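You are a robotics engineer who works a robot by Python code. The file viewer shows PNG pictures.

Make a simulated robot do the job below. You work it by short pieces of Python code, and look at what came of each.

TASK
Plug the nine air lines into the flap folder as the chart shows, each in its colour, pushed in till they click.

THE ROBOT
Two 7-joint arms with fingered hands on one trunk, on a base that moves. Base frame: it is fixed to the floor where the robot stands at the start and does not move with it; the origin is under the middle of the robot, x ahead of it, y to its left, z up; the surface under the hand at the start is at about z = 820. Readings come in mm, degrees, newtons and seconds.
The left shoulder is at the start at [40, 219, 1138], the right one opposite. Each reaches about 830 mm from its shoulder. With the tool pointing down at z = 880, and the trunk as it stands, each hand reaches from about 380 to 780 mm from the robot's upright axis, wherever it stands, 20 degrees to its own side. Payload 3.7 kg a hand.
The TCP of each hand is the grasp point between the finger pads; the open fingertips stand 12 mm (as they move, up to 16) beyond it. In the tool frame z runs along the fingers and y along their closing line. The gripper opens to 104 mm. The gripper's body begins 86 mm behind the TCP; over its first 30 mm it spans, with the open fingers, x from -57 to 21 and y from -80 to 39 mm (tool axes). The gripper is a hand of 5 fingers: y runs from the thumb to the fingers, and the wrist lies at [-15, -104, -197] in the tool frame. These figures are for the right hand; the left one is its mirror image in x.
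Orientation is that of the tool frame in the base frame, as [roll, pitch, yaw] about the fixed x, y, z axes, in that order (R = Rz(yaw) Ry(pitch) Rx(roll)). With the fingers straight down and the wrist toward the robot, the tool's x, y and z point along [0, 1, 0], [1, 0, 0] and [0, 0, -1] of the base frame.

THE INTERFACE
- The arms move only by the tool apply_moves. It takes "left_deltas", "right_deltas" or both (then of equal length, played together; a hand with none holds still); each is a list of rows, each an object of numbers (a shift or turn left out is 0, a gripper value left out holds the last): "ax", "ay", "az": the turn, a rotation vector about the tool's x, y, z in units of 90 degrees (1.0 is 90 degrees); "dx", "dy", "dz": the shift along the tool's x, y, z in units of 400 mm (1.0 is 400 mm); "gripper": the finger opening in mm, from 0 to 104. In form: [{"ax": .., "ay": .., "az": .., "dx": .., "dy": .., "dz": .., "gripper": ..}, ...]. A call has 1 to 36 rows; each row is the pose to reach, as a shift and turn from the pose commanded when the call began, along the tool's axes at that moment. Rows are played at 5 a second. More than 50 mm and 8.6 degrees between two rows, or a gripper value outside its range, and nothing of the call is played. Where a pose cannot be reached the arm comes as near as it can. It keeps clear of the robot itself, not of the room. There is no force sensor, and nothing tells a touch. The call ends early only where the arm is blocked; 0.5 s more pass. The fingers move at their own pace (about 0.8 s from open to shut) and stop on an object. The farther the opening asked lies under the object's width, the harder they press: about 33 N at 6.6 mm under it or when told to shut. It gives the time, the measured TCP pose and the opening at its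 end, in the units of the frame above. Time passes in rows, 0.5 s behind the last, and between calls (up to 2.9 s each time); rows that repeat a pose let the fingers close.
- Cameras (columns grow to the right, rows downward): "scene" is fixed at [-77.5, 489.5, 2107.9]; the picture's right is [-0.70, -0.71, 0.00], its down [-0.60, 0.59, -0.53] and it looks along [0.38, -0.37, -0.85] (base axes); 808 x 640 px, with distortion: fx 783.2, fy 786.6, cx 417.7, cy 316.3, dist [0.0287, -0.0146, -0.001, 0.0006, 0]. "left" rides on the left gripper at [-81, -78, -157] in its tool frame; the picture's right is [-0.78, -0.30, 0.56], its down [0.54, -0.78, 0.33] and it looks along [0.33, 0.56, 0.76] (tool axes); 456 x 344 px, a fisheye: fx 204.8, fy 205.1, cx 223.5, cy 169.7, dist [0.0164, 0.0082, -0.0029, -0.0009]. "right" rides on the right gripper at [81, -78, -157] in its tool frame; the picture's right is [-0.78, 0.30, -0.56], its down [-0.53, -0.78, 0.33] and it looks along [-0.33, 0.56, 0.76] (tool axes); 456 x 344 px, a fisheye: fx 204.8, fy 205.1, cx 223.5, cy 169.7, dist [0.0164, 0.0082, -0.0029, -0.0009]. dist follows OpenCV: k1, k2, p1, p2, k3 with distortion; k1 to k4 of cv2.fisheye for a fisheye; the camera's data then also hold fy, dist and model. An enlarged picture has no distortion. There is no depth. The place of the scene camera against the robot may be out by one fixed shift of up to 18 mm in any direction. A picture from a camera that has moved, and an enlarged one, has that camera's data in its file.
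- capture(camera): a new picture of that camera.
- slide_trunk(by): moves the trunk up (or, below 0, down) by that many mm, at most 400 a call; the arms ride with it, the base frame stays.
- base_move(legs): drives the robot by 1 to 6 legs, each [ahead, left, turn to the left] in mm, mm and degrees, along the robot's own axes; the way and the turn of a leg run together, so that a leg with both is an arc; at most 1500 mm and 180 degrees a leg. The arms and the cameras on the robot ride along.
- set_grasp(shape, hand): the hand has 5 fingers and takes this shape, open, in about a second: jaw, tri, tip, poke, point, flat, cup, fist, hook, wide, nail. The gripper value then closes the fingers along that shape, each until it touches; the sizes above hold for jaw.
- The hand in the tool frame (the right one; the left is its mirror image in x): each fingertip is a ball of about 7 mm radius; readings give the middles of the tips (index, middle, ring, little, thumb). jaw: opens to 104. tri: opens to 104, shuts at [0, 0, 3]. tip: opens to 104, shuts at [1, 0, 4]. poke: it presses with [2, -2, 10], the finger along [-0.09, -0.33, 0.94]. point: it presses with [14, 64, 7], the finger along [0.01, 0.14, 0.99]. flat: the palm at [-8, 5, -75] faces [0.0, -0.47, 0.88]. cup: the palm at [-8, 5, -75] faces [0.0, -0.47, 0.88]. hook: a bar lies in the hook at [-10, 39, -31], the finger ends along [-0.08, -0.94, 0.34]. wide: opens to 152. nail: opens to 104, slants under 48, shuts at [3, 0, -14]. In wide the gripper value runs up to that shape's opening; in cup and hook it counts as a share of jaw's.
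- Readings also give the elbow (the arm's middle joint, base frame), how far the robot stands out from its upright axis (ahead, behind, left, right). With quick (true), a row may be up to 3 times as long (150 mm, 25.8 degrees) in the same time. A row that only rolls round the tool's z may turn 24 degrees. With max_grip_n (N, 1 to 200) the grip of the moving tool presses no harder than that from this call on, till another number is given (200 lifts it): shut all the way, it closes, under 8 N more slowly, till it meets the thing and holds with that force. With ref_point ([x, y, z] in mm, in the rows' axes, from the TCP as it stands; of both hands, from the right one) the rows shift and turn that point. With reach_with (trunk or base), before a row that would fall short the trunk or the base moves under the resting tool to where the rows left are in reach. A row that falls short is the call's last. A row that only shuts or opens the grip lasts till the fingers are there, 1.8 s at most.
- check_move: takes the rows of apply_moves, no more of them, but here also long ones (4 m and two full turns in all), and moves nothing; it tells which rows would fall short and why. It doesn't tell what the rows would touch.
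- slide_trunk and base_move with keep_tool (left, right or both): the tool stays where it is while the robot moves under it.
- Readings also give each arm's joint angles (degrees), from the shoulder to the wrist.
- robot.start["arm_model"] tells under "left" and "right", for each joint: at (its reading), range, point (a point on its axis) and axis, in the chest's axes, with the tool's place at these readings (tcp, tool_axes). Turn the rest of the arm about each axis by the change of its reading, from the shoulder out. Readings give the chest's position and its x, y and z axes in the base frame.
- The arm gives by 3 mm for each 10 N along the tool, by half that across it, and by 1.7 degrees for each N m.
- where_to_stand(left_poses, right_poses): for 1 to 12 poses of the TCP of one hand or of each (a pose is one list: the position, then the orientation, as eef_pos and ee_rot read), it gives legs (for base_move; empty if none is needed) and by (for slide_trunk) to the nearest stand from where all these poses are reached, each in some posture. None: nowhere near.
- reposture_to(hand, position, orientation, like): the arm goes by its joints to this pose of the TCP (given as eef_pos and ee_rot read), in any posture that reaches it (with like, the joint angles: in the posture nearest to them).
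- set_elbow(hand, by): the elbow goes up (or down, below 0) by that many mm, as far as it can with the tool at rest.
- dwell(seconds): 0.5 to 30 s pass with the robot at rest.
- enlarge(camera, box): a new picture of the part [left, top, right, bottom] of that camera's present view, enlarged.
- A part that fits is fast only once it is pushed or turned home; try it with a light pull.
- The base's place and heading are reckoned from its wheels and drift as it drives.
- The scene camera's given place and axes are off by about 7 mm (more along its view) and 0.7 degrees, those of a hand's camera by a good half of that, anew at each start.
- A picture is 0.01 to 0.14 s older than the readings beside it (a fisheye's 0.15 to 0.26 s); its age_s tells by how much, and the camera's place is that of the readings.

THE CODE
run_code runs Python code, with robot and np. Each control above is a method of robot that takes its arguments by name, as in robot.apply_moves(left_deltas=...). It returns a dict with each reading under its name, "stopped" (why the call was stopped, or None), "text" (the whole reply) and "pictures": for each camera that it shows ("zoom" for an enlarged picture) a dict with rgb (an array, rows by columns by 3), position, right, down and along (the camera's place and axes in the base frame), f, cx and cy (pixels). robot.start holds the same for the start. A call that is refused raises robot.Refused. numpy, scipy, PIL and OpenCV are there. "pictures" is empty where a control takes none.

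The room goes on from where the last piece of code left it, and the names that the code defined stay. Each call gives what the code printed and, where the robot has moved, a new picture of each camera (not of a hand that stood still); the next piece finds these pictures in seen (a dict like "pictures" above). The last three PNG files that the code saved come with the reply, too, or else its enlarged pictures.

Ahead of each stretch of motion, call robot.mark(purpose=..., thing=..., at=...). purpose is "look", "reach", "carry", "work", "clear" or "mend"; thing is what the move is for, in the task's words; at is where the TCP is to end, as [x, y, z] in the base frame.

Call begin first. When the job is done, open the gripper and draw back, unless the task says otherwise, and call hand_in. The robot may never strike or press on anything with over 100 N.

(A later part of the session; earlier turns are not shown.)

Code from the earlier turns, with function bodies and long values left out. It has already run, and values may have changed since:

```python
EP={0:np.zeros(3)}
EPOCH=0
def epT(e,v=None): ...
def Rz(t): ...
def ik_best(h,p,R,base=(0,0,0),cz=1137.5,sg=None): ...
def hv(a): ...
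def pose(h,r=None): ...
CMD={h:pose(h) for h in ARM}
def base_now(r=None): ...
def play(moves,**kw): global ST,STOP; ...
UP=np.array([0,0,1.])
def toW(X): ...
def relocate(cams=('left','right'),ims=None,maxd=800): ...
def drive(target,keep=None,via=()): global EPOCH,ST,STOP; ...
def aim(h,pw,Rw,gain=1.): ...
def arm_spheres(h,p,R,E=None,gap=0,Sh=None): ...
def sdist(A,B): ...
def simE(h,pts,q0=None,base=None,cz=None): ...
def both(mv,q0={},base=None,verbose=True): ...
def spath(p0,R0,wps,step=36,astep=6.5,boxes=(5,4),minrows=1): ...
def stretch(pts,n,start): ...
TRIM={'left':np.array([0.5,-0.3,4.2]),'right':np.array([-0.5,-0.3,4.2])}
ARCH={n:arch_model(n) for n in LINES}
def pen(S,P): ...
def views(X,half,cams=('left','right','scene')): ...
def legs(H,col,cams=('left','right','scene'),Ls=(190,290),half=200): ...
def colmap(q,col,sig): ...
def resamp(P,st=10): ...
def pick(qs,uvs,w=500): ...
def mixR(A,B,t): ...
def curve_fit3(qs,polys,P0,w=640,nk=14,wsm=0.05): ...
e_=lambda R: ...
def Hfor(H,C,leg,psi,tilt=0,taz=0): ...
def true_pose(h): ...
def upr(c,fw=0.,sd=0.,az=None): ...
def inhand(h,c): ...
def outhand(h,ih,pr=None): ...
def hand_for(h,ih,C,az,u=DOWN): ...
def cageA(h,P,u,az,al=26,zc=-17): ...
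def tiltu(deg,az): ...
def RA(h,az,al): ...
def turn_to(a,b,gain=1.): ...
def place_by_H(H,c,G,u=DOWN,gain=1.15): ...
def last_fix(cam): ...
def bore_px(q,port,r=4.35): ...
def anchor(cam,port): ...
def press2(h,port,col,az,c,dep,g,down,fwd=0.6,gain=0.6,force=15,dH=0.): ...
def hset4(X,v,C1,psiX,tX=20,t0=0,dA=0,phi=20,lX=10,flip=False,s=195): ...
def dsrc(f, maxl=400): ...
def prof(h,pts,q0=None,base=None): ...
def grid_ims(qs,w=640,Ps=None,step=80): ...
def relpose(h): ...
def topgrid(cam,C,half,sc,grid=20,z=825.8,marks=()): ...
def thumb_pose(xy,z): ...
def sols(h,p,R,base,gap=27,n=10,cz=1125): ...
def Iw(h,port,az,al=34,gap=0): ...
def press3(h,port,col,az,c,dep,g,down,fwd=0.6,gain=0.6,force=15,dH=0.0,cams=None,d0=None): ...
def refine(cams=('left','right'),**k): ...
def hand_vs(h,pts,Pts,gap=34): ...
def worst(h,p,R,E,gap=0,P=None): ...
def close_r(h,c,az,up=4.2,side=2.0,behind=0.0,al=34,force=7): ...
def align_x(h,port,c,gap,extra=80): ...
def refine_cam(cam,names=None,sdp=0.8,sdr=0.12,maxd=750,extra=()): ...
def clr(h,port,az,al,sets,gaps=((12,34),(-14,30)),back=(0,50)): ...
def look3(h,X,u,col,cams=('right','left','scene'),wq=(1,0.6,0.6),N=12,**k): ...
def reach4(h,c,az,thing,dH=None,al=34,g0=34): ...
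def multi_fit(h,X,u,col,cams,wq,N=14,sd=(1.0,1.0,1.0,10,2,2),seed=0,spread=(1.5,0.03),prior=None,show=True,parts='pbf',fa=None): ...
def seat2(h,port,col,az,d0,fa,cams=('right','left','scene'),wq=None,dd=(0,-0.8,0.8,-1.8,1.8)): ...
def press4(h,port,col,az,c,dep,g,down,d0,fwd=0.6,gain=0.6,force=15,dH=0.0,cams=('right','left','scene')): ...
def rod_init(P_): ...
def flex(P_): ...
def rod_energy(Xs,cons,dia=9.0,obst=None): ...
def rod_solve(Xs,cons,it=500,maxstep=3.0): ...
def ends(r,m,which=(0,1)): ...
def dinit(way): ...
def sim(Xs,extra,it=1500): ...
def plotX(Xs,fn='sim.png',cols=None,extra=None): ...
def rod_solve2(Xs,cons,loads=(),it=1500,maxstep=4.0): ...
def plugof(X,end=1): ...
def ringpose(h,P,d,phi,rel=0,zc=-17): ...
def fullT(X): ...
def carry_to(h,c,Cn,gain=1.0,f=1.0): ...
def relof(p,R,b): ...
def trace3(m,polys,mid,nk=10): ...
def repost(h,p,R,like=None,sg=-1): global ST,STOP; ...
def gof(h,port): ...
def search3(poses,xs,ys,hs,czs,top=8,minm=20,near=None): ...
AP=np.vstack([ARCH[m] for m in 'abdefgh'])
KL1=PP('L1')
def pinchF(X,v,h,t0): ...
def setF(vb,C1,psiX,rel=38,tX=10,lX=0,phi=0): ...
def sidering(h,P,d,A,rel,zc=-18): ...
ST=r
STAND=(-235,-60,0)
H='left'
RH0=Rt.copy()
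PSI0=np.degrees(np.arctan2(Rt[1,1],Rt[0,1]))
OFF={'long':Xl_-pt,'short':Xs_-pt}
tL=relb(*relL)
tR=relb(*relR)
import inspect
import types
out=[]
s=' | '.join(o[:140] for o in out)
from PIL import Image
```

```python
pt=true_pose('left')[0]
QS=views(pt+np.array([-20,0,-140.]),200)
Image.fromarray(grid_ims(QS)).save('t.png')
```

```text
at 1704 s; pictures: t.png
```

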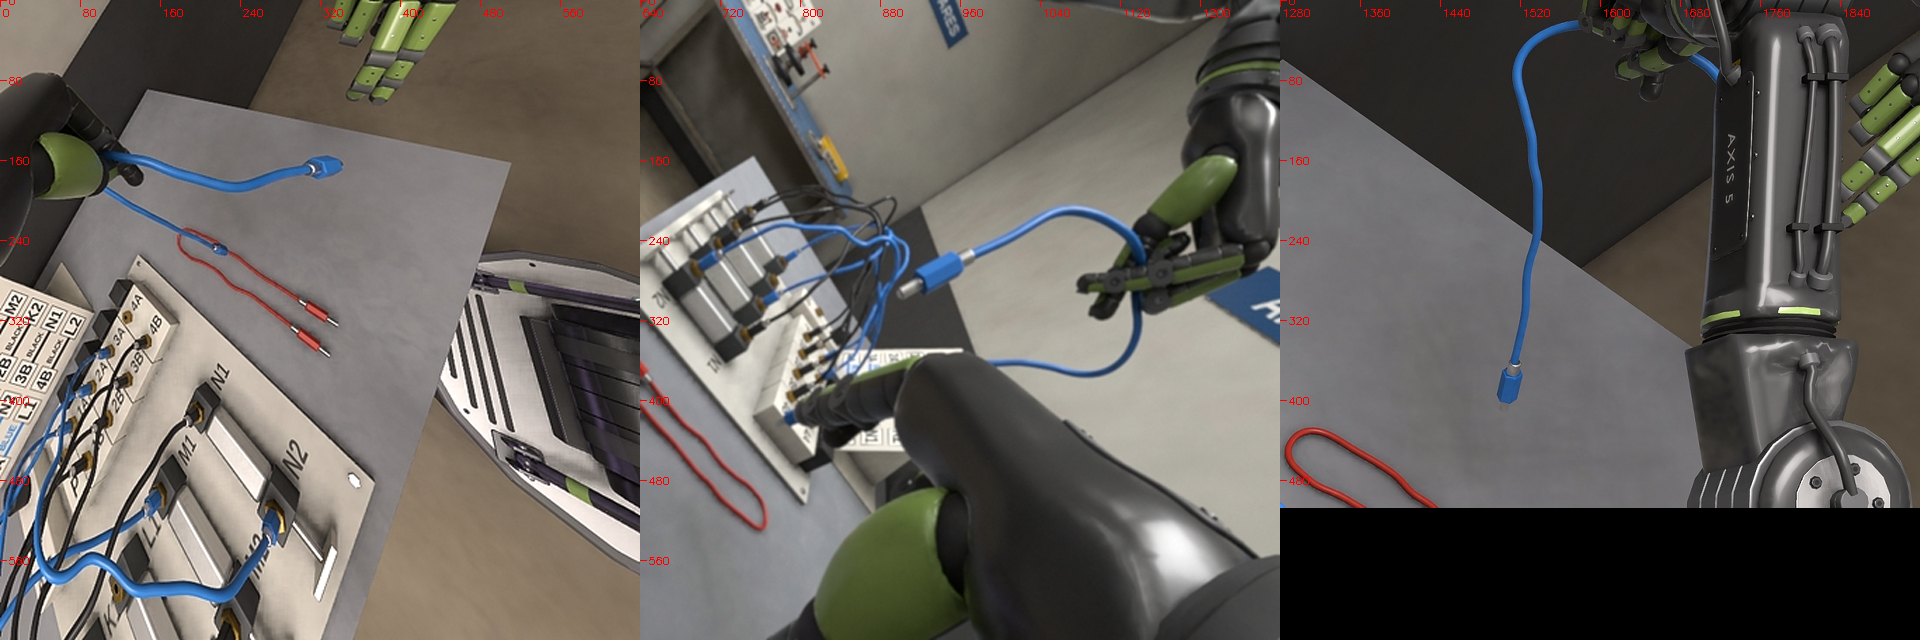

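```python
cl=pick(QS,[(220,248),None,(1509,385)],w=640); print(cl, cl-pt if not isinstance(cl,tuple) else cl[0]-pt)
cs=pick(QS,[(325,166),(938,272),None],w=640); print(cs)
for i in range(3):
    Q2=views(pt+np.array([-20,0,-140.]),200,cams=('scene',))
    m=colmap(Q2[0],'blue',1.0) if False else None
    rgb=Q2[0]['rgb'].astype(int); b=(rgb[...,2]-rgb[...,0]>60); ys,xs=np.nonzero(b); k=ys>ys.max()-25; print(rgb.shape,xs[k].mean(),ys[k].mean())
```

```text
picked [ 313.2 -561.1  979.1] [1.6 1.6]
[ 313.20183485 -561.12496721  979.06664386] [  -2.3537147    39.38563276 -256.92925195]
picked [ 210.4 -664.5 1154.1] [1.3 1.3]
[ 210.41539808 -664.52270783 1154.11900873]
(641, 808, 3) 2.4 637.8
(641, 808, 3) 2.4 637.8
(641, 808, 3) 2.4 637.8
at 1705 s; pictures: 11894_zoom.png, 11896_zoom.png, 11898_zoom.png
```

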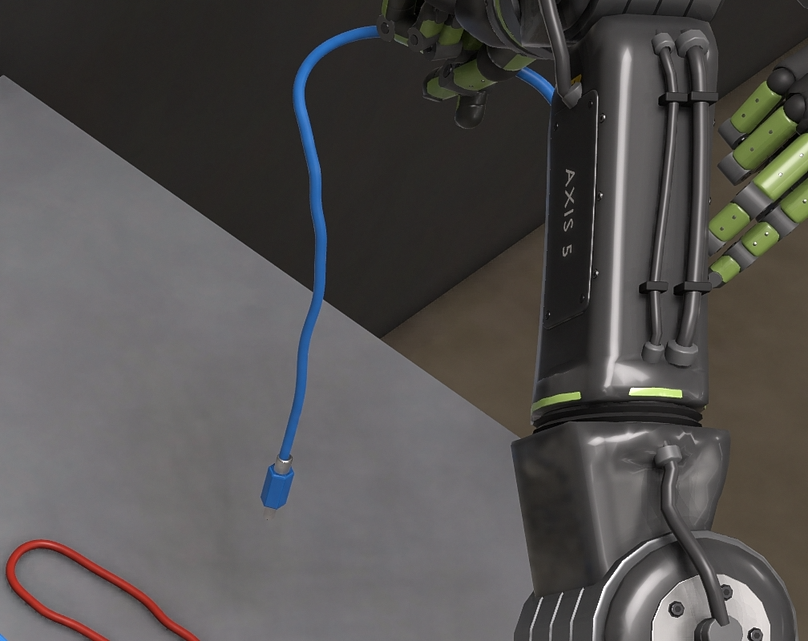

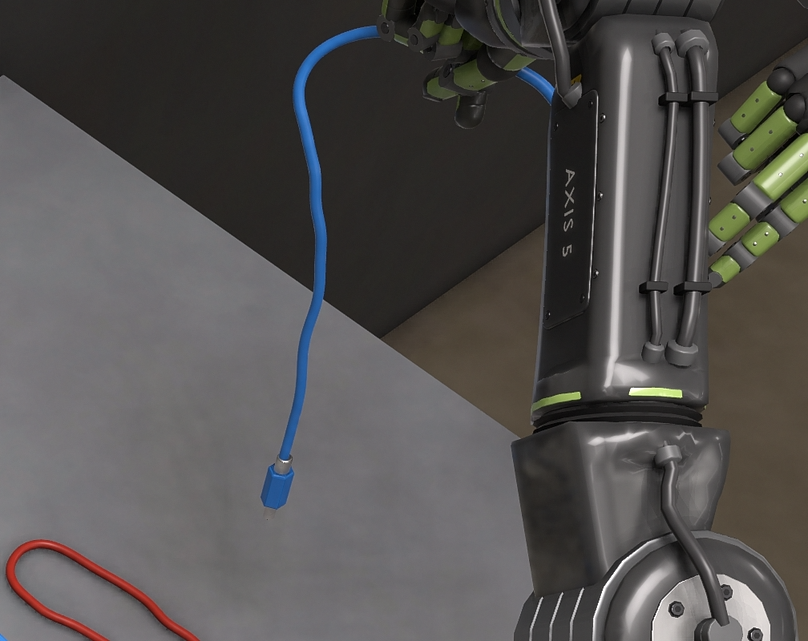

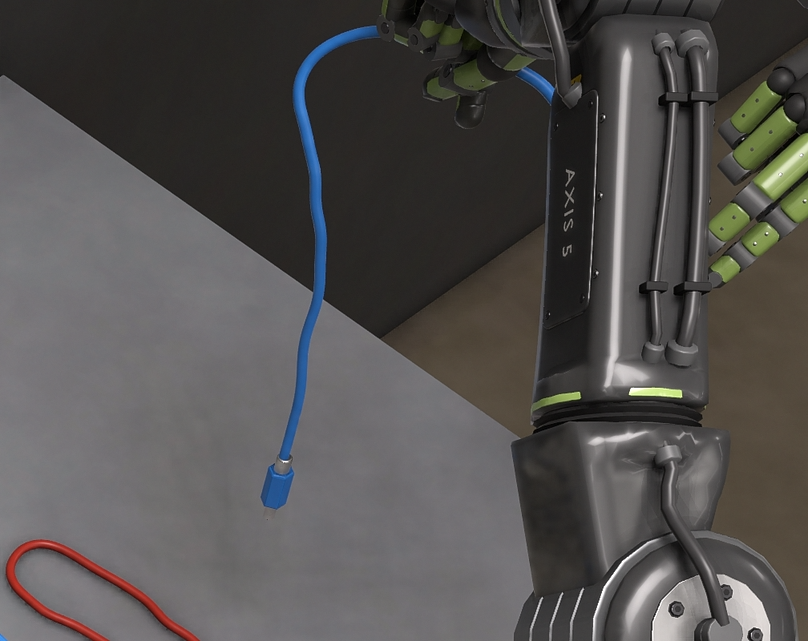

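```python
OFF['long']=cl-pt; OFF['short']=cs-pt
dsrc(curve_fit3); dsrc(multi_fit)
```

```text
curve_fit3 (qs, polys, P0, w=640, nk=14, wsm=0.05)
  resamp P0 2 ()/2 ->('P0', 'P0'); np .linspace 0 len P0 ()/1 1 - nk ()/3 .astype int ()/1 [] ->K0; np .linspace 0 1 160 ()/3 ->tt; CubicSpline np .linspace 0 1 nk ()/3 np .eye nk ()/1 'natural' ('bc_type',) ()/3 tt ()/1 ->Bm;
  enumerate zip qs polys ()/2 ()/1 get_iter i q p swap l0 swap get_iter for_iter unpack_sequenc ->i; unpack_sequenc ->('q', 'p'); p pop_jump_if_no None jump_forward np .array p float ()/2 ('w', 'i') * 0 l2 - q 'rgb' [] .shape 1 [] * w / list_append jump_backward end_for swap ->p; ->q; ->i; ->U;
  Bm K0 U nk qs wsm t6 <code> make_function set_function_a ->f;
  least_squares f K0 .ravel ()/0 'soft_l1' 2 80 ('loss', 'f_scale', 'max_nfev') ()/5 ->s; sum <code> make_function U get_iter ()/0 ()/1 ->n; print 'rms' np .sqrt np .mean s .fun None n binary_slice 2 ** ()/1 ()/1 .round 2 ()/1 ()/2
  resamp Bm s .x .reshape nk 3 ()/2 @ 10 ()/2 RET
  swap
  swap ->p; ->q; ->i; reraise
multi_fit (h, X, u, col, cams, wq, N=14, sd=(1.0, 1.0, 1.0, 10, 2, 2), seed=0, spread=(1.5, 0.03), prior=None, show=True, parts='pbf', fa=None)
  cams get_iter cm swap l0 swap get_iter for_iter ->cm; zoomw ('cm', 'X') 34 cap cm ()/1 ()/4 1 [] list_append jump_backward end_for ->qs; ->cm; enumerate qs ()/1 get_iter i q swap l0 swap get_iter for_iter unpack_sequenc ->i; ->q; q pop_jump_if_no jump_backward i list_append jump_backward end_for ->ok; ->i; ->q; ok get_iter i swap l0 swap get_iter for_iter ->i; qs i [] list_append jump_backward end_for ->qs; ->i; ok get_iter i swap l0 swap get_iter for_iter ->i; wq i [] list_append jump_backward end_for ->wq; ->i;
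  np .random .RandomState seed ()/1 ->rs; l0 ->res;
  range N ()/1 get_iter for_iter ->i;
  u rs .randn 3 ()/1 spread 1 [] * i 0 > * + ->uu; uu np .linalg .norm uu ()/1 /= ->uu; X rs .randn 3 ()/1 spread 0 [] * i 0 > * + ->Xi; rs .rand ()/0 60 * ->ro; sd ->s_;
  fa pop_jump_if_no i 2 % 0 bool(==) pop_jump_if_fa
  min range 0 60 2 ()/3 Xi fa uu t3 <code> make_function set_function_a ('key',) ()/2 ->ro; tuple sd None 3 binary_slice ()/1 (4,) + tuple sd 4 None binary_slice ()/1 + ->s_;
  res .append cem_plug qs Xi t1 tuple frame uu np .radians ro ()/1 (1, 0, 0) ()/3 ()/1 + ('h', 'col') i s_ ('wq', 'prior') 360 False parts ('seed', 'sd', 'wq', 'prior', 'N', 'coarse', 'parts') ()/11 ()/1 jump_backward
  end_for
  res .sort <code> make_function ('key',) ()/1
  res None 4 binary_slice get_iter for_iter unpack_sequenc ->cc; ->s; ->_; print round s 3 ()/2 cc 0 [] .round 1 ()/1 cc 1 [] .round 3 ()/1 round flataz cc ()/1 ()/1 ()/4 jump_backward end_for
  res 0 [] 0 [] ->c;
  show to_bool pop_jump_if_fa tile show_fit qs c h 600 ('w',) ()/4 600 len qs ()/1 ()/3
  c RET
  swap
  swap ->cm; reraise
  swap
  swap ->q; ->i; reraise
  swap
  swap ->i; reraise
  swap
  swap ->i; reraise
at 1705 s; pictures: none, as the robot has not moved
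```

```python
polyL=[(335,166),(310,168),(280,175),(250,184),(220,185),(180,172),(140,161),(108,156),(108,192),(140,210),(180,230),(205,241),(220,248)]
polyR=[(938,272),(968,255),(1000,238),(1040,216),(1070,209),(1100,215),(1130,238),(1140,262),(1138,320),(1125,360),(1090,374),(1040,367),(995,363)]
polyS=[(1715,70),(1692,56),(1580,25),(1545,33),(1522,58),(1520,90),(1531,140),(1537,200),(1530,260),(1522,330),(1515,365),(1509,385)]
P0=np.array([cs,cs+[25,12,35],pt+[-40,-25,10],pt+[0,0,18],pt+[35,25,10],pt+[45,40,-50],pt+[25,42,-150],cl])
TC=curve_fit3(QS,[polyL,polyR,polyS],P0,nk=12)
print(len(TC)); print((TC[::3]-pt).round())
Image.fromarray(grid_ims(QS,Ps=[TC])).save('t.png')
```

```text
rms 0.9
58
[[-111.  -68.  -90.]
 [-100.  -54.  -66.]
 [ -91.  -38.  -42.]
 [ -83.  -21.  -18.]
 [ -69.  -10.    5.]
 [ -45.   -7.   23.]
 [ -17.   -2.   31.]
 [  13.    4.   29.]
 [  41.    3.   21.]
 [  68.    2.    7.]
 [  79.   14.  -16.]
 [  67.   26.  -40.]
 [  48.   30.  -63.]
 [  33.   32.  -89.]
 [  23.   35. -117.]
 [  16.   36. -146.]
 [  10.   36. -176.]
 [   3.   37. -205.]
 [  -2.   38. -234.]
 [  -4.   40. -264.]]
at 1705 s; pictures: t.png
```

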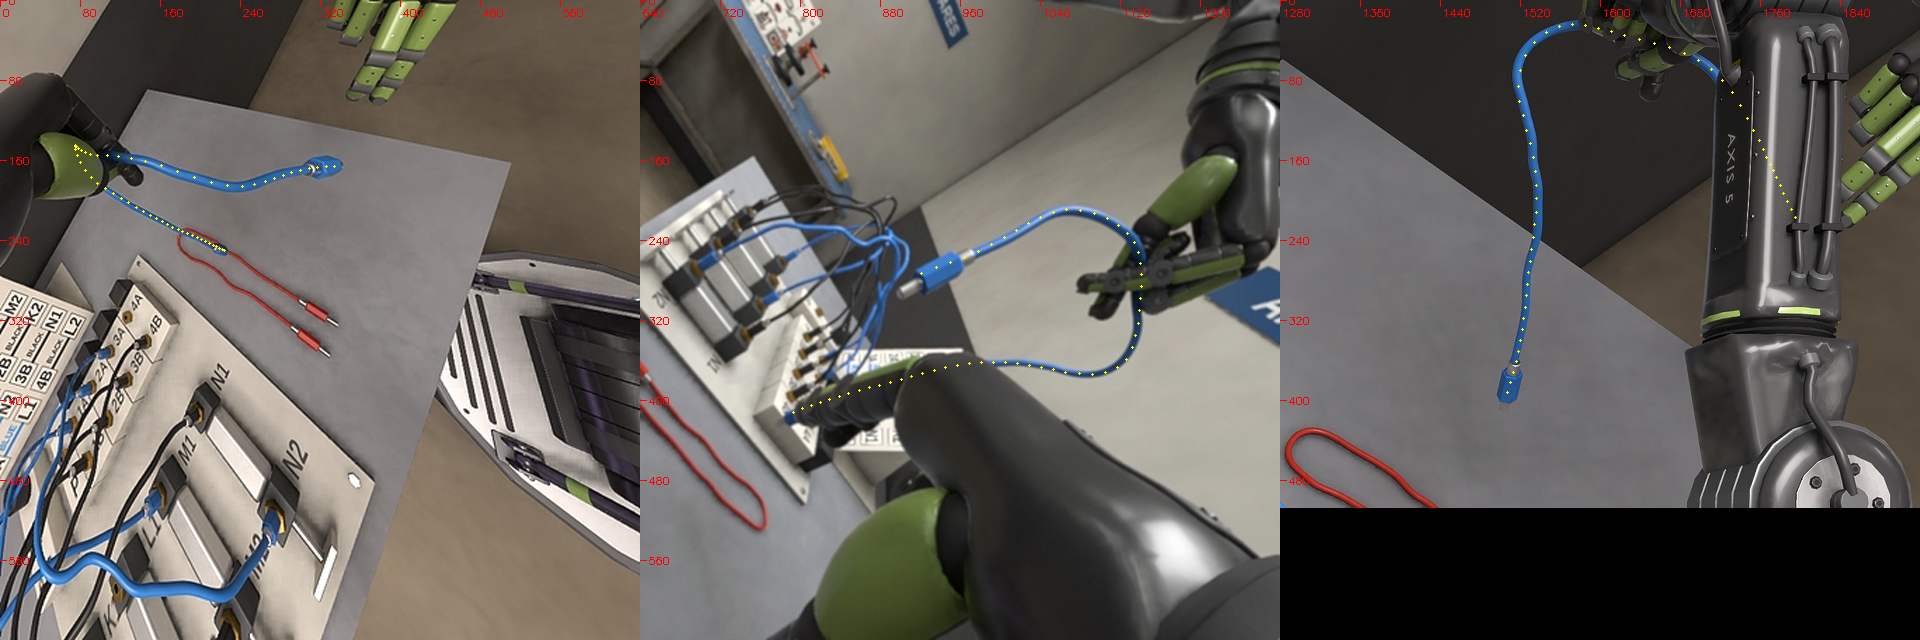

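```python
dsrc(aim); dsrc(true_pose); dsrc(toW); dsrc(base_now); dsrc(simE); dsrc(ik_best)
print(EP[EPOCH], TRIM)
```

```text
aim (h, pw, Rw, gain=1.0)
  true_pose h ()/1 unpack_sequenc ->('pt', 'Rt'); CMD h [] unpack_sequenc ->('pc', 'Rc'); epT EPOCH ()/1 unpack_sequenc ->('Re', 't');
  ('pc', 'Re') .T ('pw', 'pt') - @ + Re .T Rw @ Rt .T @ Re @ Rc @ t2 RET
true_pose (h)
  cp cap h ()/1 h ()/2 ->q; cam_in_tool h ()/1 unpack_sequenc ->('t', 'A'); axes q ()/1 A .T @ ->('R', 'q'); 'position' [] ('R', 't') @ - R DEL h [] @ + R t2 RET
toW (X)
  epT EPOCH ()/1 unpack_sequenc ->('R', 't'); np .asarray X ()/1 R .T @ t + RET
base_now (r=None)
  r copy to_bool pop_jump_if_tr ST ->r; np .array r 'robot x, y, heading' [] ()/1 l0 (0.6, -1.3, 0) list_extend - r 'chest position' [] 2 [] t2 RET
simE (h, pts, q0=None, base=None, cz=None)
  base_now ()/0 unpack_sequenc ->('b', 'z'); base pop_jump_if_no b jump_forward base ->('base', 'cz'); copy to_bool pop_jump_if_tr z ->cz;
  np .array q0 pop_jump_if_no ST h '_joint angles' + [] jump_forward q0 ()/1 ->q; l0 ->out; np .array ST h '_elbow' + [] ()/1 ->E0;
  pts get_iter for_iter unpack_sequenc ->('p', 'R');
  ik_all ('h', 'p') ('R', 'base') cz ()/5 ->r;
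  r pop_jump_if_no out .append ('q', 'E0') -99 0 t4 ()/1 jump_backward
  r unpack_sequenc ->('Q', 'E'); ->m; np .linalg .norm ('Q', 'q') - 1 ('axis',) ()/2 ->dq; dq 0.5 * np .maximum dq 30 - 0 ()/2 2 * + 1.0 np .maximum 25 m - 0 ()/2 * + 5 np .maximum 3 m - 0 ()/2 * + .argmin ()/0 ->i;
  np .abs Q i [] q - ()/1 .max ()/0 ->j; Q i [] ->('q', 'E'); i [] ->('E0', 'out'); .append ('q', 'E0') m i [] j t4 ()/1 jump_backward
  end_for
  out RET
ik_best (h, p, R, base=(0, 0, 0), cz=1137.5, sg=None)
  ik_all ('h', 'p') ('R', 'base') cz ()/5 ->r;
  r pop_jump_if_no RET(-99, None, None)
  r unpack_sequenc ->('Q', 'E'); ->m;
  sg to_bool pop_jump_if_fa np .where Q None None s2 5 t2 [] sg * 0 > m -99 ()/3 ->m;
  m .argmax ()/0 ->('i', 'm'); i [] ('Q', 'i') [] ('E', 'i') [] t3 RET
[18.38868188 -1.84040997  0.11175092] {'left': array([ 0.5, -0.3,  4.2]), 'right': array([-0.5, -0.3,  4.2])}
at 1705 s; pictures: none, as the robot has not moved
```

```python
def w2r(p,R):
    Re,t=epT(EPOCH); return Re.T@(np.asarray(p)-t), Re.T@R
def bworld():
    b=np.array(ST['robot x, y, heading']); w=toW([b[0],b[1],0])[:2]; return np.array([w[0],w[1],b[2]+EP[EPOCH][2]])
def atbase(rel,b):
    Rb=Rz(np.radians(b[2])); return np.r_[b[:2],0]+Rb@rel[0], Rb@rel[1]
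TCrel=TC-pt
def tube_at(p,R):
    a=np.arctan2(R[1,1],R[0,1])-np.arctan2(RH0[1,1],RH0[0,1]); return p+TCrel@Rz(a).T
bw=bworld(); print(bw)
pL,RL=Hfor('left',KL1+UP*(27+16),'long',-15)
_,pR,RR=Iw('right','L1',140,al=40,gap=16); pRw=pR-60*RR[:,2]
print(pL,pRw)
relL=relof(pL,RL,np.array(STAND,float)); relR=relof(pRw,RR,np.array(STAND,float))
tL=aim('left',*atbase(relL,bw)); tR=aim('right',*atbase(relR,bw))
print(tL[0],tR[0])
for h,t in (('left',tL),('right',tR)):
    m,Q,E=ik_best(h,t[0],t[1],base_now()[0],base_now()[1],sg=-1); print(h,round(m),Q.round(),E.round())
import matplotlib
```

```text
[-221.91131831 -625.74021493   14.21175092]
[ 341.36804795 -119.72081966 1184.03874268] [283.6522811  -53.65391618 971.59343305]
[ 334.94450984 -541.61656022 1181.55292137] [ 261.54103602 -491.37668591  972.51297194]
left 29 [120.   6. -91.  67.  83. -73.  50.] [   8. -320. 1285.]
right 33 [ 108.   11. -111.  111.   40.  -79.   45.] [ 155. -791. 1215.]
Traceback (most recent call last):
  File "code650", line 19, in <module>
    import matplotlib
ModuleNotFoundError: No module named 'matplotlib'
at 1705 s; pictures: none, as the robot has not moved
```

```python
def tube_vs(p,R,lo=20):
    T=resamp(tube_at(p,R),4); o={}
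    for m in 'abdefgh':
        A=resamp(ARCH[m],4); d=np.linalg.norm(T[:,None]-A[None],axis=2); i,j=np.unravel_index(d.argmin(),d.shape)
        if d.min()<30: o[m]=(round(d.min()),T[i].round().astype(int).tolist())
    return o
for psi in (-90,-75,-60,-45,-30,-15,0):
    p,R=Hfor('left',KL1+UP*(27+16),'long',psi)
    m,Q,E=ik_best('left',p,R,np.array(STAND,float),1125,sg=-1)
    print(psi,p.round(),round(m),tube_vs(p,R))
    for bk in (30,60,90,120,160):
        print('    ',bk,tube_vs(p+bk*hv(142),R))
for m in 'bdef':
    A=ARCH[m]; print(m,A[::4].round().astype(int).tolist())
```

```text
-90 [ 294. -114. 1184.] 31 {'b': (18, [337, -112, 1082]), 'e': (2, [344, -124, 1111]), 'f': (11, [339, -116, 1093])}
     30 {'b': (25, [314, -95, 1086]), 'e': (17, [326, -113, 1124]), 'f': (2, [323, -109, 1117])}
     60 {'b': (29, [288, -72, 1070]), 'f': (20, [306, -101, 1133])}
     90 {}
     120 {}
     160 {}
-75 [ 302. -120. 1184.] 35 {'b': (10, [344, -108, 1086]), 'e': (11, [353, -117, 1111]), 'f': (4, [345, -109, 1089])}
     30 {'b': (16, [322, -91, 1089]), 'e': (5, [337, -104, 1124]), 'f': (7, [331, -100, 1114])}
     60 {'b': (22, [294, -68, 1074]), 'e': (28, [321, -93, 1136]), 'f': (23, [319, -91, 1133])}
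     90 {}
     120 {}
     160 {}
-60 [ 311. -124. 1184.] 36 {'b': (2, [349, -101, 1086]), 'e': (11, [349, -101, 1086]), 'f': (5, [350, -102, 1089])}
     30 {'b': (7, [327, -84, 1089]), 'e': (5, [340, -91, 1117]), 'f': (17, [336, -89, 1111])}
     60 {'b': (15, [299, -62, 1074]), 'e': (28, [328, -78, 1133])}
     90 {'b': (26, [271, -41, 1055])}
     120 {}
     160 {}
-45 [ 322. -125. 1184.] 35 {'b': (6, [352, -94, 1086]), 'e': (3, [352, -94, 1086]), 'f': (13, [352, -94, 1086])}
     30 {'b': (1, [330, -76, 1089]), 'e': (14, [341, -78, 1111]), 'f': (28, [339, -78, 1107])}
     60 {'b': (9, [300, -55, 1070])}
     90 {'b': (22, [272, -35, 1051])}
     120 {}
     160 {}
-30 [ 332. -124. 1184.] 33 {'b': (12, [353, -85, 1086]), 'e': (5, [353, -85, 1086]), 'f': (22, [353, -85, 1086])}
     30 {'b': (6, [330, -67, 1086]), 'e': (25, [340, -67, 1107])}
     60 {'b': (6, [300, -48, 1067])}
     90 {'b': (19, [272, -30, 1051])}
     120 {'b': (29, [245, -12, 1031])}
     160 {}
-15 [ 341. -120. 1184.] 29 {'b': (17, [352, -77, 1086]), 'e': (14, [352, -77, 1086]), 'f': (29, [351, -77, 1082])}
     30 {'b': (9, [326, -59, 1078])}
     60 {'b': (4, [298, -42, 1063])}
     90 {'b': (17, [271, -24, 1047])}
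     120 {'b': (27, [244, -7, 1031])}
     160 {}
0 [ 349. -113. 1184.] 24 {'b': (19, [348, -70, 1082]), 'd': (29, [313, -238, 1095]), 'e': (21, [349, -69, 1086]), 'g': (18, [313, -238, 1095])}
     30 {'b': (10, [322, -53, 1074]), 'd': (23, [289, -217, 1098]), 'h': (22, [289, -220, 1095])}
     60 {'b': (4, [294, -36, 1059]), 'd': (28, [266, -201, 1095])}
     90 {'b': (16, [268, -20, 1043])}
     120 {'b': (26, [241, -3, 1028])}
     160 {}
b [[430, -192, 875], [430, -193, 915], [426, -182, 953], [417, -161, 986], [402, -143, 1018], [378, -129, 1047], [358, -110, 1076], [336, -82, 1090], [312, -55, 1074], [293, -28, 1051], [272, 0, 1032], [251, 21, 1006], [235, 31, 971], [225, 41, 933]]
d [[414, -338, 884], [413, -340, 912], [406, -331, 950], [388, -313, 981], [370, -287, 1006], [356, -260, 1030], [329, -238, 1050], [310, -215, 1077], [289, -187, 1087], [263, -170, 1062], [240, -145, 1041], [225, -118, 1016], [219, -99, 981], [215, -84, 944], [212, -76, 914]]
e [[487, -129, 883], [490, -130, 923], [488, -129, 963], [473, -127, 1000], [443, -123, 1026], [408, -114, 1042], [375, -99, 1058], [351, -90, 1089], [341, -104, 1121], [347, -137, 1100], [352, -163, 1071], [347, -184, 1037], [334, -197, 1002], [324, -201, 964], [316, -203, 925]]
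f [[434, -123, 884], [432, -122, 914], [431, -124, 954], [413, -125, 989], [388, -122, 1021], [368, -113, 1054], [348, -106, 1088], [324, -108, 1119], [302, -135, 1106], [282, -150, 1075], [259, -159, 1045], [241, -178, 1014], [223, -189, 980], [209, -192, 943], [201, -195, 914]]
at 1705 s; pictures: none, as the robot has not moved
```

```python
SB=np.array(STAND,float)
def armS(h,p,R,b,gap=34,cz=1125):
    m,Q,E=ik_best(h,p,R,b,cz,sg=-1); return m,Q,E,arm_spheres(h,p,R,E,gap)
for az in (130,140,150):
  for bk,gp in ((60,16),(0,16),(0,-14)):
    _,p_,R_=Iw('right','L1',az,al=40,gap=gp); m,Q,E,S=armS('right',p_-bk*R_[:,2],R_,SB)
    o=[]
    for psi in (-60,-45,-30,-15):
        p,R=Hfor('left',KL1+UP*(27+gp),'long',psi); T=tube_at(p,R)[:22]
        mL,QL,EL,SL=armS('left',p,R,SB,0)
        o.append((psi,round(-pen(S,T).max()),round(sdist(S,SL)[0])))
    print(az,bk,gp,'m',round(m),'E',E.round(),'arch',round(-pen(S,AP).max()),o)
```

```text
130 60 16 m 27 E [ 111. -281. 1213.] arch -6 [(-60, 44, 124), (-45, 65, 116), (-30, 89, 110), (-15, 113, 112)]
130 0 16 m 33 E [ 117. -312. 1181.] arch 8 [(-60, 3, 129), (-45, 31, 134), (-30, 64, 137), (-15, 96, 142)]
130 0 -14 m 32 E [ 121. -315. 1145.] arch 19 [(-60, 1, 129), (-45, 28, 134), (-30, 61, 137), (-15, 94, 142)]
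140 60 16 m 34 E [ 108. -318. 1214.] arch -8 [(-60, 42, 134), (-45, 68, 129), (-30, 93, 125), (-15, 117, 126)]
140 0 16 m 38 E [ 113. -350. 1162.] arch 13 [(-60, 2, 135), (-45, 27, 140), (-30, 61, 144), (-15, 97, 147)]
140 0 -14 m 39 E [ 114. -352. 1125.] arch 3 [(-60, 2, 135), (-45, 26, 140), (-30, 59, 144), (-15, 96, 147)]
150 60 16 m 28 E [  94. -342. 1242.] arch 3 [(-60, 45, 130), (-45, 72, 134), (-30, 100, 127), (-15, 125, 129)]
150 0 16 m 34 E [ 104. -377. 1172.] arch 2 [(-60, -2, 132), (-45, 27, 137), (-30, 58, 141), (-15, 97, 145)]
150 0 -14 m 35 E [ 106. -380. 1134.] arch -10 [(-60, -3, 132), (-45, 26, 137), (-30, 57, 141), (-15, 96, 145)]
at 1705 s; pictures: none, as the robot has not moved
```

```python
ASET={m:resamp(ARCH[m],5) for m in 'abdefgh'}
def lastleg(az,al,bk,up,vaz,sd=0):
    _,p_,R_=Iw('right','L1',az,al=al,gap=16); p=p_+bk*hv(az)+up*UP+sd*hv(az+90); m,Q,E,S=armS('right',p,R_,SB)
    w={}
    for s in (0,20,40,60,80,100,130,160,200):
        for k,A in ASET.items():
            d=-pen(S,A-s*hv(vaz)).max()
            if d<w.get(k,(15,))[0]: w[k]=(round(d),s)
    return round(m),w
for az in (135,140,145):
  for bk,up in ((45,10),(45,30),(50,0)):
    for vaz in (135,142,150,160):
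        print(az,bk,up,vaz,lastleg(az,40,bk,up,vaz))
```

```text
135 45 10 135 (31, {'b': (-13, 20)})
135 45 10 142 (31, {'b': (-14, 20)})
135 45 10 150 (31, {'b': (-14, 20)})
135 45 10 160 (31, {'b': (-14, 20)})
135 45 30 135 (31, {'b': (-15, 0)})
135 45 30 142 (31, {'b': (-15, 0)})
135 45 30 150 (31, {'b': (-15, 0)})
135 45 30 160 (31, {'b': (-15, 0)})
135 50 0 135 (30, {'b': (-12, 20)})
135 50 0 142 (30, {'b': (-13, 20)})
135 50 0 150 (30, {'b': (-14, 20)})
135 50 0 160 (30, {'b': (-15, 20)})
140 45 10 135 (34, {'b': (-13, 20)})
140 45 10 142 (34, {'b': (-12, 60)})
140 45 10 150 (34, {'b': (-12, 80)})
140 45 10 160 (34, {'b': (-9, 60)})
140 45 30 135 (34, {'b': (-11, 40)})
140 45 30 142 (34, {'b': (-10, 0)})
140 45 30 150 (34, {'b': (-10, 0)})
140 45 30 160 (34, {'b': (-10, 0)})
140 50 0 135 (33, {'b': (-13, 20)})
140 50 0 142 (33, {'b': (-11, 60)})
140 50 0 150 (33, {'b': (-10, 80)})
140 50 0 160 (33, {'b': (-8, 60)})
145 45 10 135 (31, {'b': (-10, 60), 'd': (13, 0)})
145 45 10 142 (31, {'b': (-5, 60), 'd': (13, 0)})
145 45 10 150 (31, {'b': (-6, 40), 'd': (13, 20)})
145 45 10 160 (31, {'b': (-5, 40), 'd': (10, 20)})
145 45 30 135 (31, {'b': (-9, 40)})
145 45 30 142 (31, {'b': (-5, 40)})
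145 45 30 150 (31, {'b': (-9, 40)})
145 45 30 160 (31, {'b': (-10, 40)})
145 50 0 135 (31, {'b': (-11, 60), 'd': (10, 0)})
145 50 0 142 (31, {'b': (-5, 60), 'd': (10, 0)})
145 50 0 150 (31, {'b': (-6, 40), 'd': (10, 0)})
145 50 0 160 (31, {'b': (-6, 40), 'd': (9, 20)})
at 1705 s; pictures: none, as the robot has not moved
```

```python
res=[]
for az in (144,148,152,156):
  for al in (34,40):
   for sd in (-8,0,8):
    _,p_,R_=Iw('right','L1',az,al=al,gap=16); p=p_+45*hv(az)+5*UP+sd*hv(az+90); m,Q,E,S=armS('right',p,R_,SB,gap=30)
    for vaz in (142,150,158,166):
        w={}
        for s in (0,20,40,60,80,100,130,160):
            for k in 'bdf':
                d=-pen(S,ASET[k]-s*hv(vaz)).max()
                if d<w.get(k,(99,))[0]: w[k]=(round(d),s)
        res.append((min(v[0] for v in w.values()),az,al,sd,vaz,round(m),w))
res.sort(key=lambda x:-x[0])
for r_ in res[:10]: print(r_)
```

```text
(2, 144, 34, 8, 166, 30, {'b': (4, 40), 'd': (2, 60)})
(2, 144, 40, 8, 166, 30, {'b': (4, 40), 'd': (2, 60), 'f': (90, 0)})
(1, 148, 34, 0, 166, 29, {'b': (1, 40), 'd': (3, 20), 'f': (97, 0)})
(1, 148, 40, 0, 166, 30, {'b': (1, 40), 'd': (3, 20), 'f': (87, 0)})
(0, 144, 40, 0, 166, 32, {'b': (0, 40), 'd': (7, 60), 'f': (93, 0)})
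(0, 144, 40, 8, 158, 30, {'b': (0, 40), 'd': (5, 20), 'f': (90, 0)})
(0, 152, 40, 0, 158, 28, {'b': (1, 40), 'd': (0, 0), 'f': (81, 0)})
(0, 156, 40, -8, 166, 27, {'b': (4, 40), 'd': (0, 20), 'f': (79, 0)})
(-1, 144, 34, 0, 166, 31, {'b': (-1, 40), 'd': (7, 60)})
(-1, 144, 34, 8, 158, 30, {'b': (-1, 40), 'd': (5, 20)})
at 1705 s; pictures: none, as the robot has not moved
```

```python
def clrS(S,A):
    lo=A[A[:,2]<927]; hi=A[A[:,2]>=927]
    return (-pen(S,lo).max()-9 if len(lo) else 99), -pen(S,hi).max()-3
res=[]
for az in (140,144,148,152):
  for up in (5,15,25,35):
   for sd in (-8,0,8,16):
    _,p_,R_=Iw('right','L1',az,al=40,gap=16); p=p_+45*hv(az)+up*UP+sd*hv(az+90); m,Q,E,S=armS('right',p,R_,SB,gap=30)
    for vaz in (150,158,166,174):
        w={}
        for k in 'bd':
            v=np.array([clrS(S,ASET[k]-s*hv(vaz)) for s in (0,20,40,60,80,100,130,160)]).min(0); w[k]=v.round().astype(int).tolist()
        res.append((min(min(v[0]-8,v[1]) for v in w.values()),az,up,sd,vaz,round(m),w))
res.sort(key=lambda x:-x[0])
for r_ in res[:10]: print(r_)
```

```text
(2, 152, 25, 0, 166, 27, {'b': [175, 2], 'd': [13, 2]})
(1, 144, 35, 8, 174, 29, {'b': [180, 1], 'd': [23, 1]})
(1, 148, 25, 8, 166, 27, {'b': [176, 4], 'd': [13, 1]})
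(1, 148, 35, 8, 166, 27, {'b': [178, 1], 'd': [23, 3]})
(1, 152, 35, 0, 174, 27, {'b': [177, 1], 'd': [22, 1]})
(1, 152, 35, 8, 158, 25, {'b': [176, 3], 'd': [23, 1]})
(1, 152, 35, 8, 166, 25, {'b': [176, 5], 'd': [22, 1]})
(0, 144, 25, 8, 174, 30, {'b': [178, 2], 'd': [13, 0]})
(0, 144, 25, 16, 158, 28, {'b': [179, 0], 'd': [14, 0]})
(0, 144, 35, 16, 158, 28, {'b': [181, 0], 'd': [24, 3]})
at 1705 s; pictures: none, as the robot has not moved
```

```python
pL,RL=Hfor('left',KL1+UP*(27+16+28)+np.array([0,8,0]),'long',-35)
_,p_,RR=Iw('right','L1',148,al=40,gap=16); pRw=p_+45*hv(148)+30*UP+6*hv(238)
relL=relof(pL,RL,SB); relR=relof(pRw,RR,SB)
tL=aim('left',*atbase(relL,bw)); tR=aim('right',*atbase(relR,bw))
print(tL[0],tR[0])
pc,Rc=CMD['right']
def tubeclear(ptsR,ptsL,q0=None):
    O=simE('right',ptsR,q0); n=len(ptsR); o=[]
    for i in range(n):
        pl,Rl=ptsL[min(i,len(ptsL)-1)]
        S=arm_spheres('right',ptsR[i][0],ptsR[i][1],O[i][1],40); o.append(round(-pen(S,tube_at(pl,Rl)).max()))
    return o,[round(x[2]) for x in O],[round(x[3]) for x in O]
ptsL=spath(*CMD['left'],[tL],step=14,astep=3)
for w1,w2 in (((170,-740,1040),(190,-580,1005)),((150,-740,1030),(170,-590,1000)),((190,-740,1020),(200,-600,990))):
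    wps=[(np.array(w1,float),mixR(Rc,tR[1],0.35)),(np.array(w2,float),mixR(Rc,tR[1],0.8)),tR]
    ptsR=spath(pc,Rc,wps,step=30,astep=6.5)
    both({'left':ptsL,'right':ptsR}); print(*tubeclear(ptsR,ptsL),sep='\n')
```

```text
[ 321.7077631  -541.62637878 1209.55292137] [ 257.99824267 -503.77424655  963.94571536]
left 15 rows; min margin 25 end 31 jump 3 q [110, 8, -68, 65, 79, -79, 25] elbow [  25. -303. 1241.]
right 20 rows; min margin -1 end 27 jump 22 q [82, 21, -87, 117, 25, -85, 20] elbow [ 166. -844. 1087.]
  arms gap 147 at row 15 spheres [5, 19] end 150
[111, 108, 101, 92, 81, 73, 57, 43, 37, 43, 60, 78, 94, 82, 64, 50, 42, 38, 36, 36]
[26, 26, 23, 19, 14, 8, 3, 0, -1, -1, 0, 3, 7, 12, 17, 21, 24, 26, 27, 27]
[4, 3, 7, 12, 14, 22, 21, 15, 12, 10, 10, 8, 7, 5, 5, 4, 3, 2, 1, 0]
left 15 rows; min margin 25 end 31 jump 3 q [110, 8, -68, 65, 79, -79, 25] elbow [  25. -303. 1241.]
right 20 rows; min margin -6 end 27 jump 31 q [93, 21, -98, 117, 30, -80, 29] elbow [ 168. -841. 1139.]
  arms gap 150 at row 17 spheres [5, 19] end 150
[111, 109, 104, 98, 93, 86, 75, 63, 59, 64, 78, 98, 110, 90, 69, 53, 44, 39, 36, 36]
[26, 25, 23, 18, 12, 5, -1, -4, -6, -6, -4, 0, 5, 11, 16, 21, 24, 26, 27, 27]
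[4, 4, 7, 10, 10, 11, 31, 18, 16, 11, 11, 11, 7, 6, 5, 5, 3, 2, 1, 0]
left 15 rows; min margin 25 end 31 jump 3 q [110, 8, -68, 65, 79, -79, 25] elbow [  25. -303. 1241.]
right 20 rows; min margin 1 end 25 jump 24 q [69, 19, -73, 117, 18, -90, 7] elbow [ 151. -836. 1021.]
  arms gap 149 at row 15 spheres [5, 19] end 150
[111, 108, 103, 94, 84, 75, 67, 48, 37, 40, 52, 68, 84, 76, 58, 46, 39, 37, 36, 36]
[26, 26, 24, 21, 17, 12, 8, 4, 2, 1, 1, 3, 7, 12, 17, 21, 24, 25, 25, 25]
[4, 3, 7, 13, 15, 24, 17, 17, 14, 11, 10, 10, 8, 6, 5, 4, 3, 2, 1, 0]
at 1705 s; pictures: none, as the robot has not moved
```

```python
best_=[]
for x1,z1,x2,z2,f1,f2 in [(x1,z1,x2,z2,f1,f2) for x1,z1 in ((220,970),(250,960),(240,1000)) for x2,z2 in ((225,930),(245,930),(235,960)) for f1,f2 in ((0.3,0.75),(0.5,0.9),(0.15,0.6))]:
    wps=[(np.array((x1,-745,z1),float),mixR(Rc,tR[1],f1)),(np.array((x2,-610,z2),float),mixR(Rc,tR[1],f2)),tR]
    ptsR=spath(pc,Rc,wps,step=30,astep=6.5)
    a,b,c_=tubeclear(ptsR,ptsL)
    best_.append((min(min(a)-15,min(b)),min(a),min(b),max(c_),(x1,z1,x2,z2,f1,f2),ptsR))
best_.sort(key=lambda x:-x[0])
for b in best_[:8]: print(b[:5])
```

```text
(14, 31, 14, 46, (250, 960, 245, 930, 0.15, 0.6))
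(14, 30, 14, 46, (240, 1000, 245, 930, 0.15, 0.6))
(13, 29, 13, 26, (220, 970, 245, 930, 0.15, 0.6))
(12, 34, 12, 38, (250, 960, 235, 960, 0.15, 0.6))
(11, 33, 11, 25, (220, 970, 235, 960, 0.15, 0.6))
(11, 31, 11, 60, (250, 960, 245, 930, 0.3, 0.75))
(11, 34, 11, 47, (240, 1000, 235, 960, 0.15, 0.6))
(10, 35, 10, 88, (220, 970, 225, 930, 0.15, 0.6))
at 1705 s; pictures: none, as the robot has not moved
```

```python
ptsR=best_[2][5]
print(np.array([p[0] for p in ptsR]).round()[::2].tolist())
both({'left':ptsL,'right':ptsR})
print(min(min(arm_spheres('right',p,R,None,40)[:,2]-arm_spheres('right',p,R,None,40)[:,3]) for p,R in ptsR) if isinstance(arm_spheres('right',*ptsR[0],None,40),np.ndarray) else 'tuple')
robot.mark(purpose='carry',thing='blue air line 4A-L1',at=tL[0].tolist())
play({'left':(stretch(ptsL,len(ptsR)-3,CMD['left']),None),'right':(ptsR,list(np.linspace(90,30,len(ptsR))))})
```

```text
[[186.0, -826.0, 1069.0], [189.0, -821.0, 1058.0], [198.0, -805.0, 1030.0], [211.0, -774.0, 992.0], [224.0, -729.0, 962.0], [234.0, -677.0, 941.0], [243.0, -623.0, 931.0], [251.0, -569.0, 936.0], [255.0, -528.0, 951.0], [258.0, -509.0, 961.0], [258.0, -504.0, 964.0]]
left 15 rows; min margin 25 end 31 jump 3 q [110, 8, -68, 65, 79, -79, 25] elbow [  25. -303. 1241.]
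right 21 rows; min margin 13 end 23 jump 26 q [62, 17, -66, 117, 14, -92, 0] elbow [ 138. -828.  989.]
  arms gap 150 at row 20 spheres [5, 19] end 150
916.8353911824806
t 1710.0 stopped None
left [ 321.4 -541.8 1208.8] err [-0.3 -0.2 -0.8] [-0.1 -0.3 -0.1] gap 0.0 tips [-4.5, -12.2, -3.4] [6.9, 10.1, -2.7] q [113, 10, -72, 66, 83, -77, 26] elbow [17.4, -300.0, 1249.8] cz 1121.6
right [ 258.2 -502.3  963.8] err [ 0.2  1.5 -0.1] [-0.1  0.1  0.1] gap 30.4 tips [8.6, 21.7, 3.9] [0.9, -23.1, 2.9] q [81, 20, -85, 116, 25, -87, 18] elbow [165.7, -838.9, 1075.4] cz 1121.6
at 1710 s; pictures: scene, right, left
```

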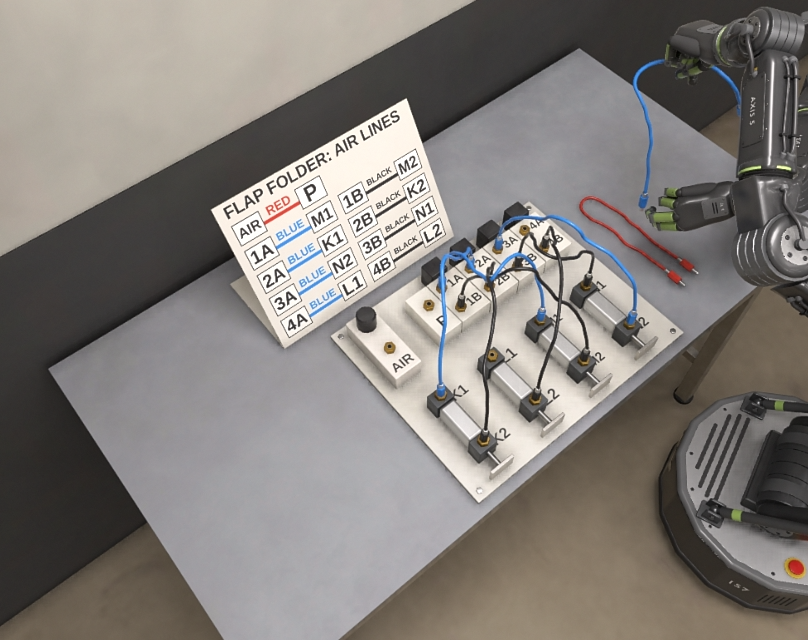

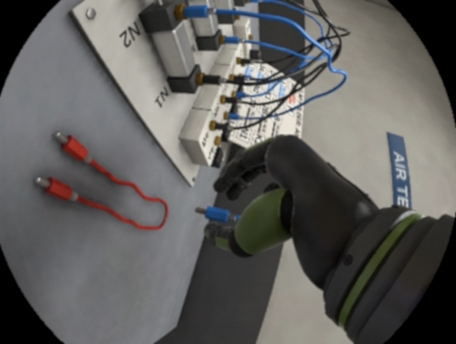

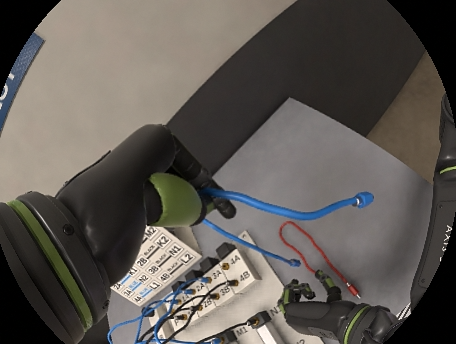

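```python
def realS(h,gap):
    p,R=pose(h); E=np.array(ST[h+'_elbow'],float)
    S=arm_spheres(h,p,R,E,gap); return S
def ride2(via,n=10,gaps={'left':0,'right':30}):
    b0=np.array(ST['robot x, y, heading'],float); b=bworld()
    S0={h:realS(h,gaps[h]) for h in gaps}
    T0=tube_at(*pose(H)) if OFF else None
    def mv(X,bb): return (X-np.r_[b0[:2],0])@Rz(np.radians(bb[2]-b0[2])).T+np.r_[bb[:2],0]
    for g in via:
        o={}
        for t in np.linspace(0,1,n):
            bb=b+(np.array(g,float)-b)*t
            for h,S in S0.items():
                S2=S.copy(); S2[:,:3]=mv(S[:,:3],bb); P_=pen(S2,AP); o.setdefault(h,[]).append(round(-P_.max()))
            if T0 is not None:
                T=mv(T0,bb); o.setdefault('tube',[]).append(round(np.linalg.norm(T[:,None]-AP[None],axis=2).min()))
        print(g,o); b=np.array(g,float)
print(type(realS('right',30)), realS('right',30).shape)
VIA=[(-440,-560,4),(-445,-8,0)]
ride2(VIA+[STAND])
```

```text
<class 'numpy.ndarray'> (35, 4)
(-440, -560, 4) {'left': [238, 249, 260, 272, 285, 299, 312, 319, 326, 334], 'right': [121, 120, 119, 121, 127, 136, 147, 161, 176, 192], 'tube': [186, 188, 193, 201, 210, 212, 215, 220, 227, 236]}
(-445, -8, 0) {'left': [334, 292, 256, 228, 211, 198, 196, 188, 191, 196], 'right': [192, 154, 124, 109, 112, 120, 120, 125, 127, 140], 'tube': [236, 184, 135, 97, 83, 100, 94, 102, 103, 115]}
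(-235, -60, 0) {'left': [196, 177, 158, 139, 120, 104, 89, 79, 74, 72], 'right': [140, 119, 97, 77, 56, 37, 17, 7, 2, 8], 'tube': [115, 92, 70, 50, 34, 30, 36, 19, 6, 11]}
at 1710 s; pictures: none, as the robot has not moved
```

```python
robot.mark(purpose='carry',thing='blue air line 4A-L1',at=(pL+np.array([-210,52,0])).tolist())
drive(VIA[1],via=VIA[:1])
ims=[]; relocate(ims=ims); refine(('left','right'))
print(bworld(), true_pose('left')[0], true_pose('right')[0], pL+np.array([-210,52,0]), pRw+np.array([-210,52,0]))
```

```text
legs [[-205.2, 99.6, -10.2], [14.3, 552.0, -4.0]] now [-455.   -17.4   -0.8] stopped None t 1715.1 [('left', [108.0, -77.0, 1210.0]), ('right', [58.0, -24.0, 964.0])]
few ports 0
left no ports; last fix kept
right no ports; last fix kept
[-437.79383979  -19.66012375   -0.68824908] [ 125.78375371  -76.60280806 1212.2976629 ] [ 72.13328264 -22.54814752 963.1687613 ] [ 118.52770577  -64.5056722  1212.03874268] [ 67.19599309 -12.81488566 963.02617647]
at 1725 s; pictures: scene, right, left, 11953_zoom.png, 11954_zoom.png, 11955_zoom.png
```

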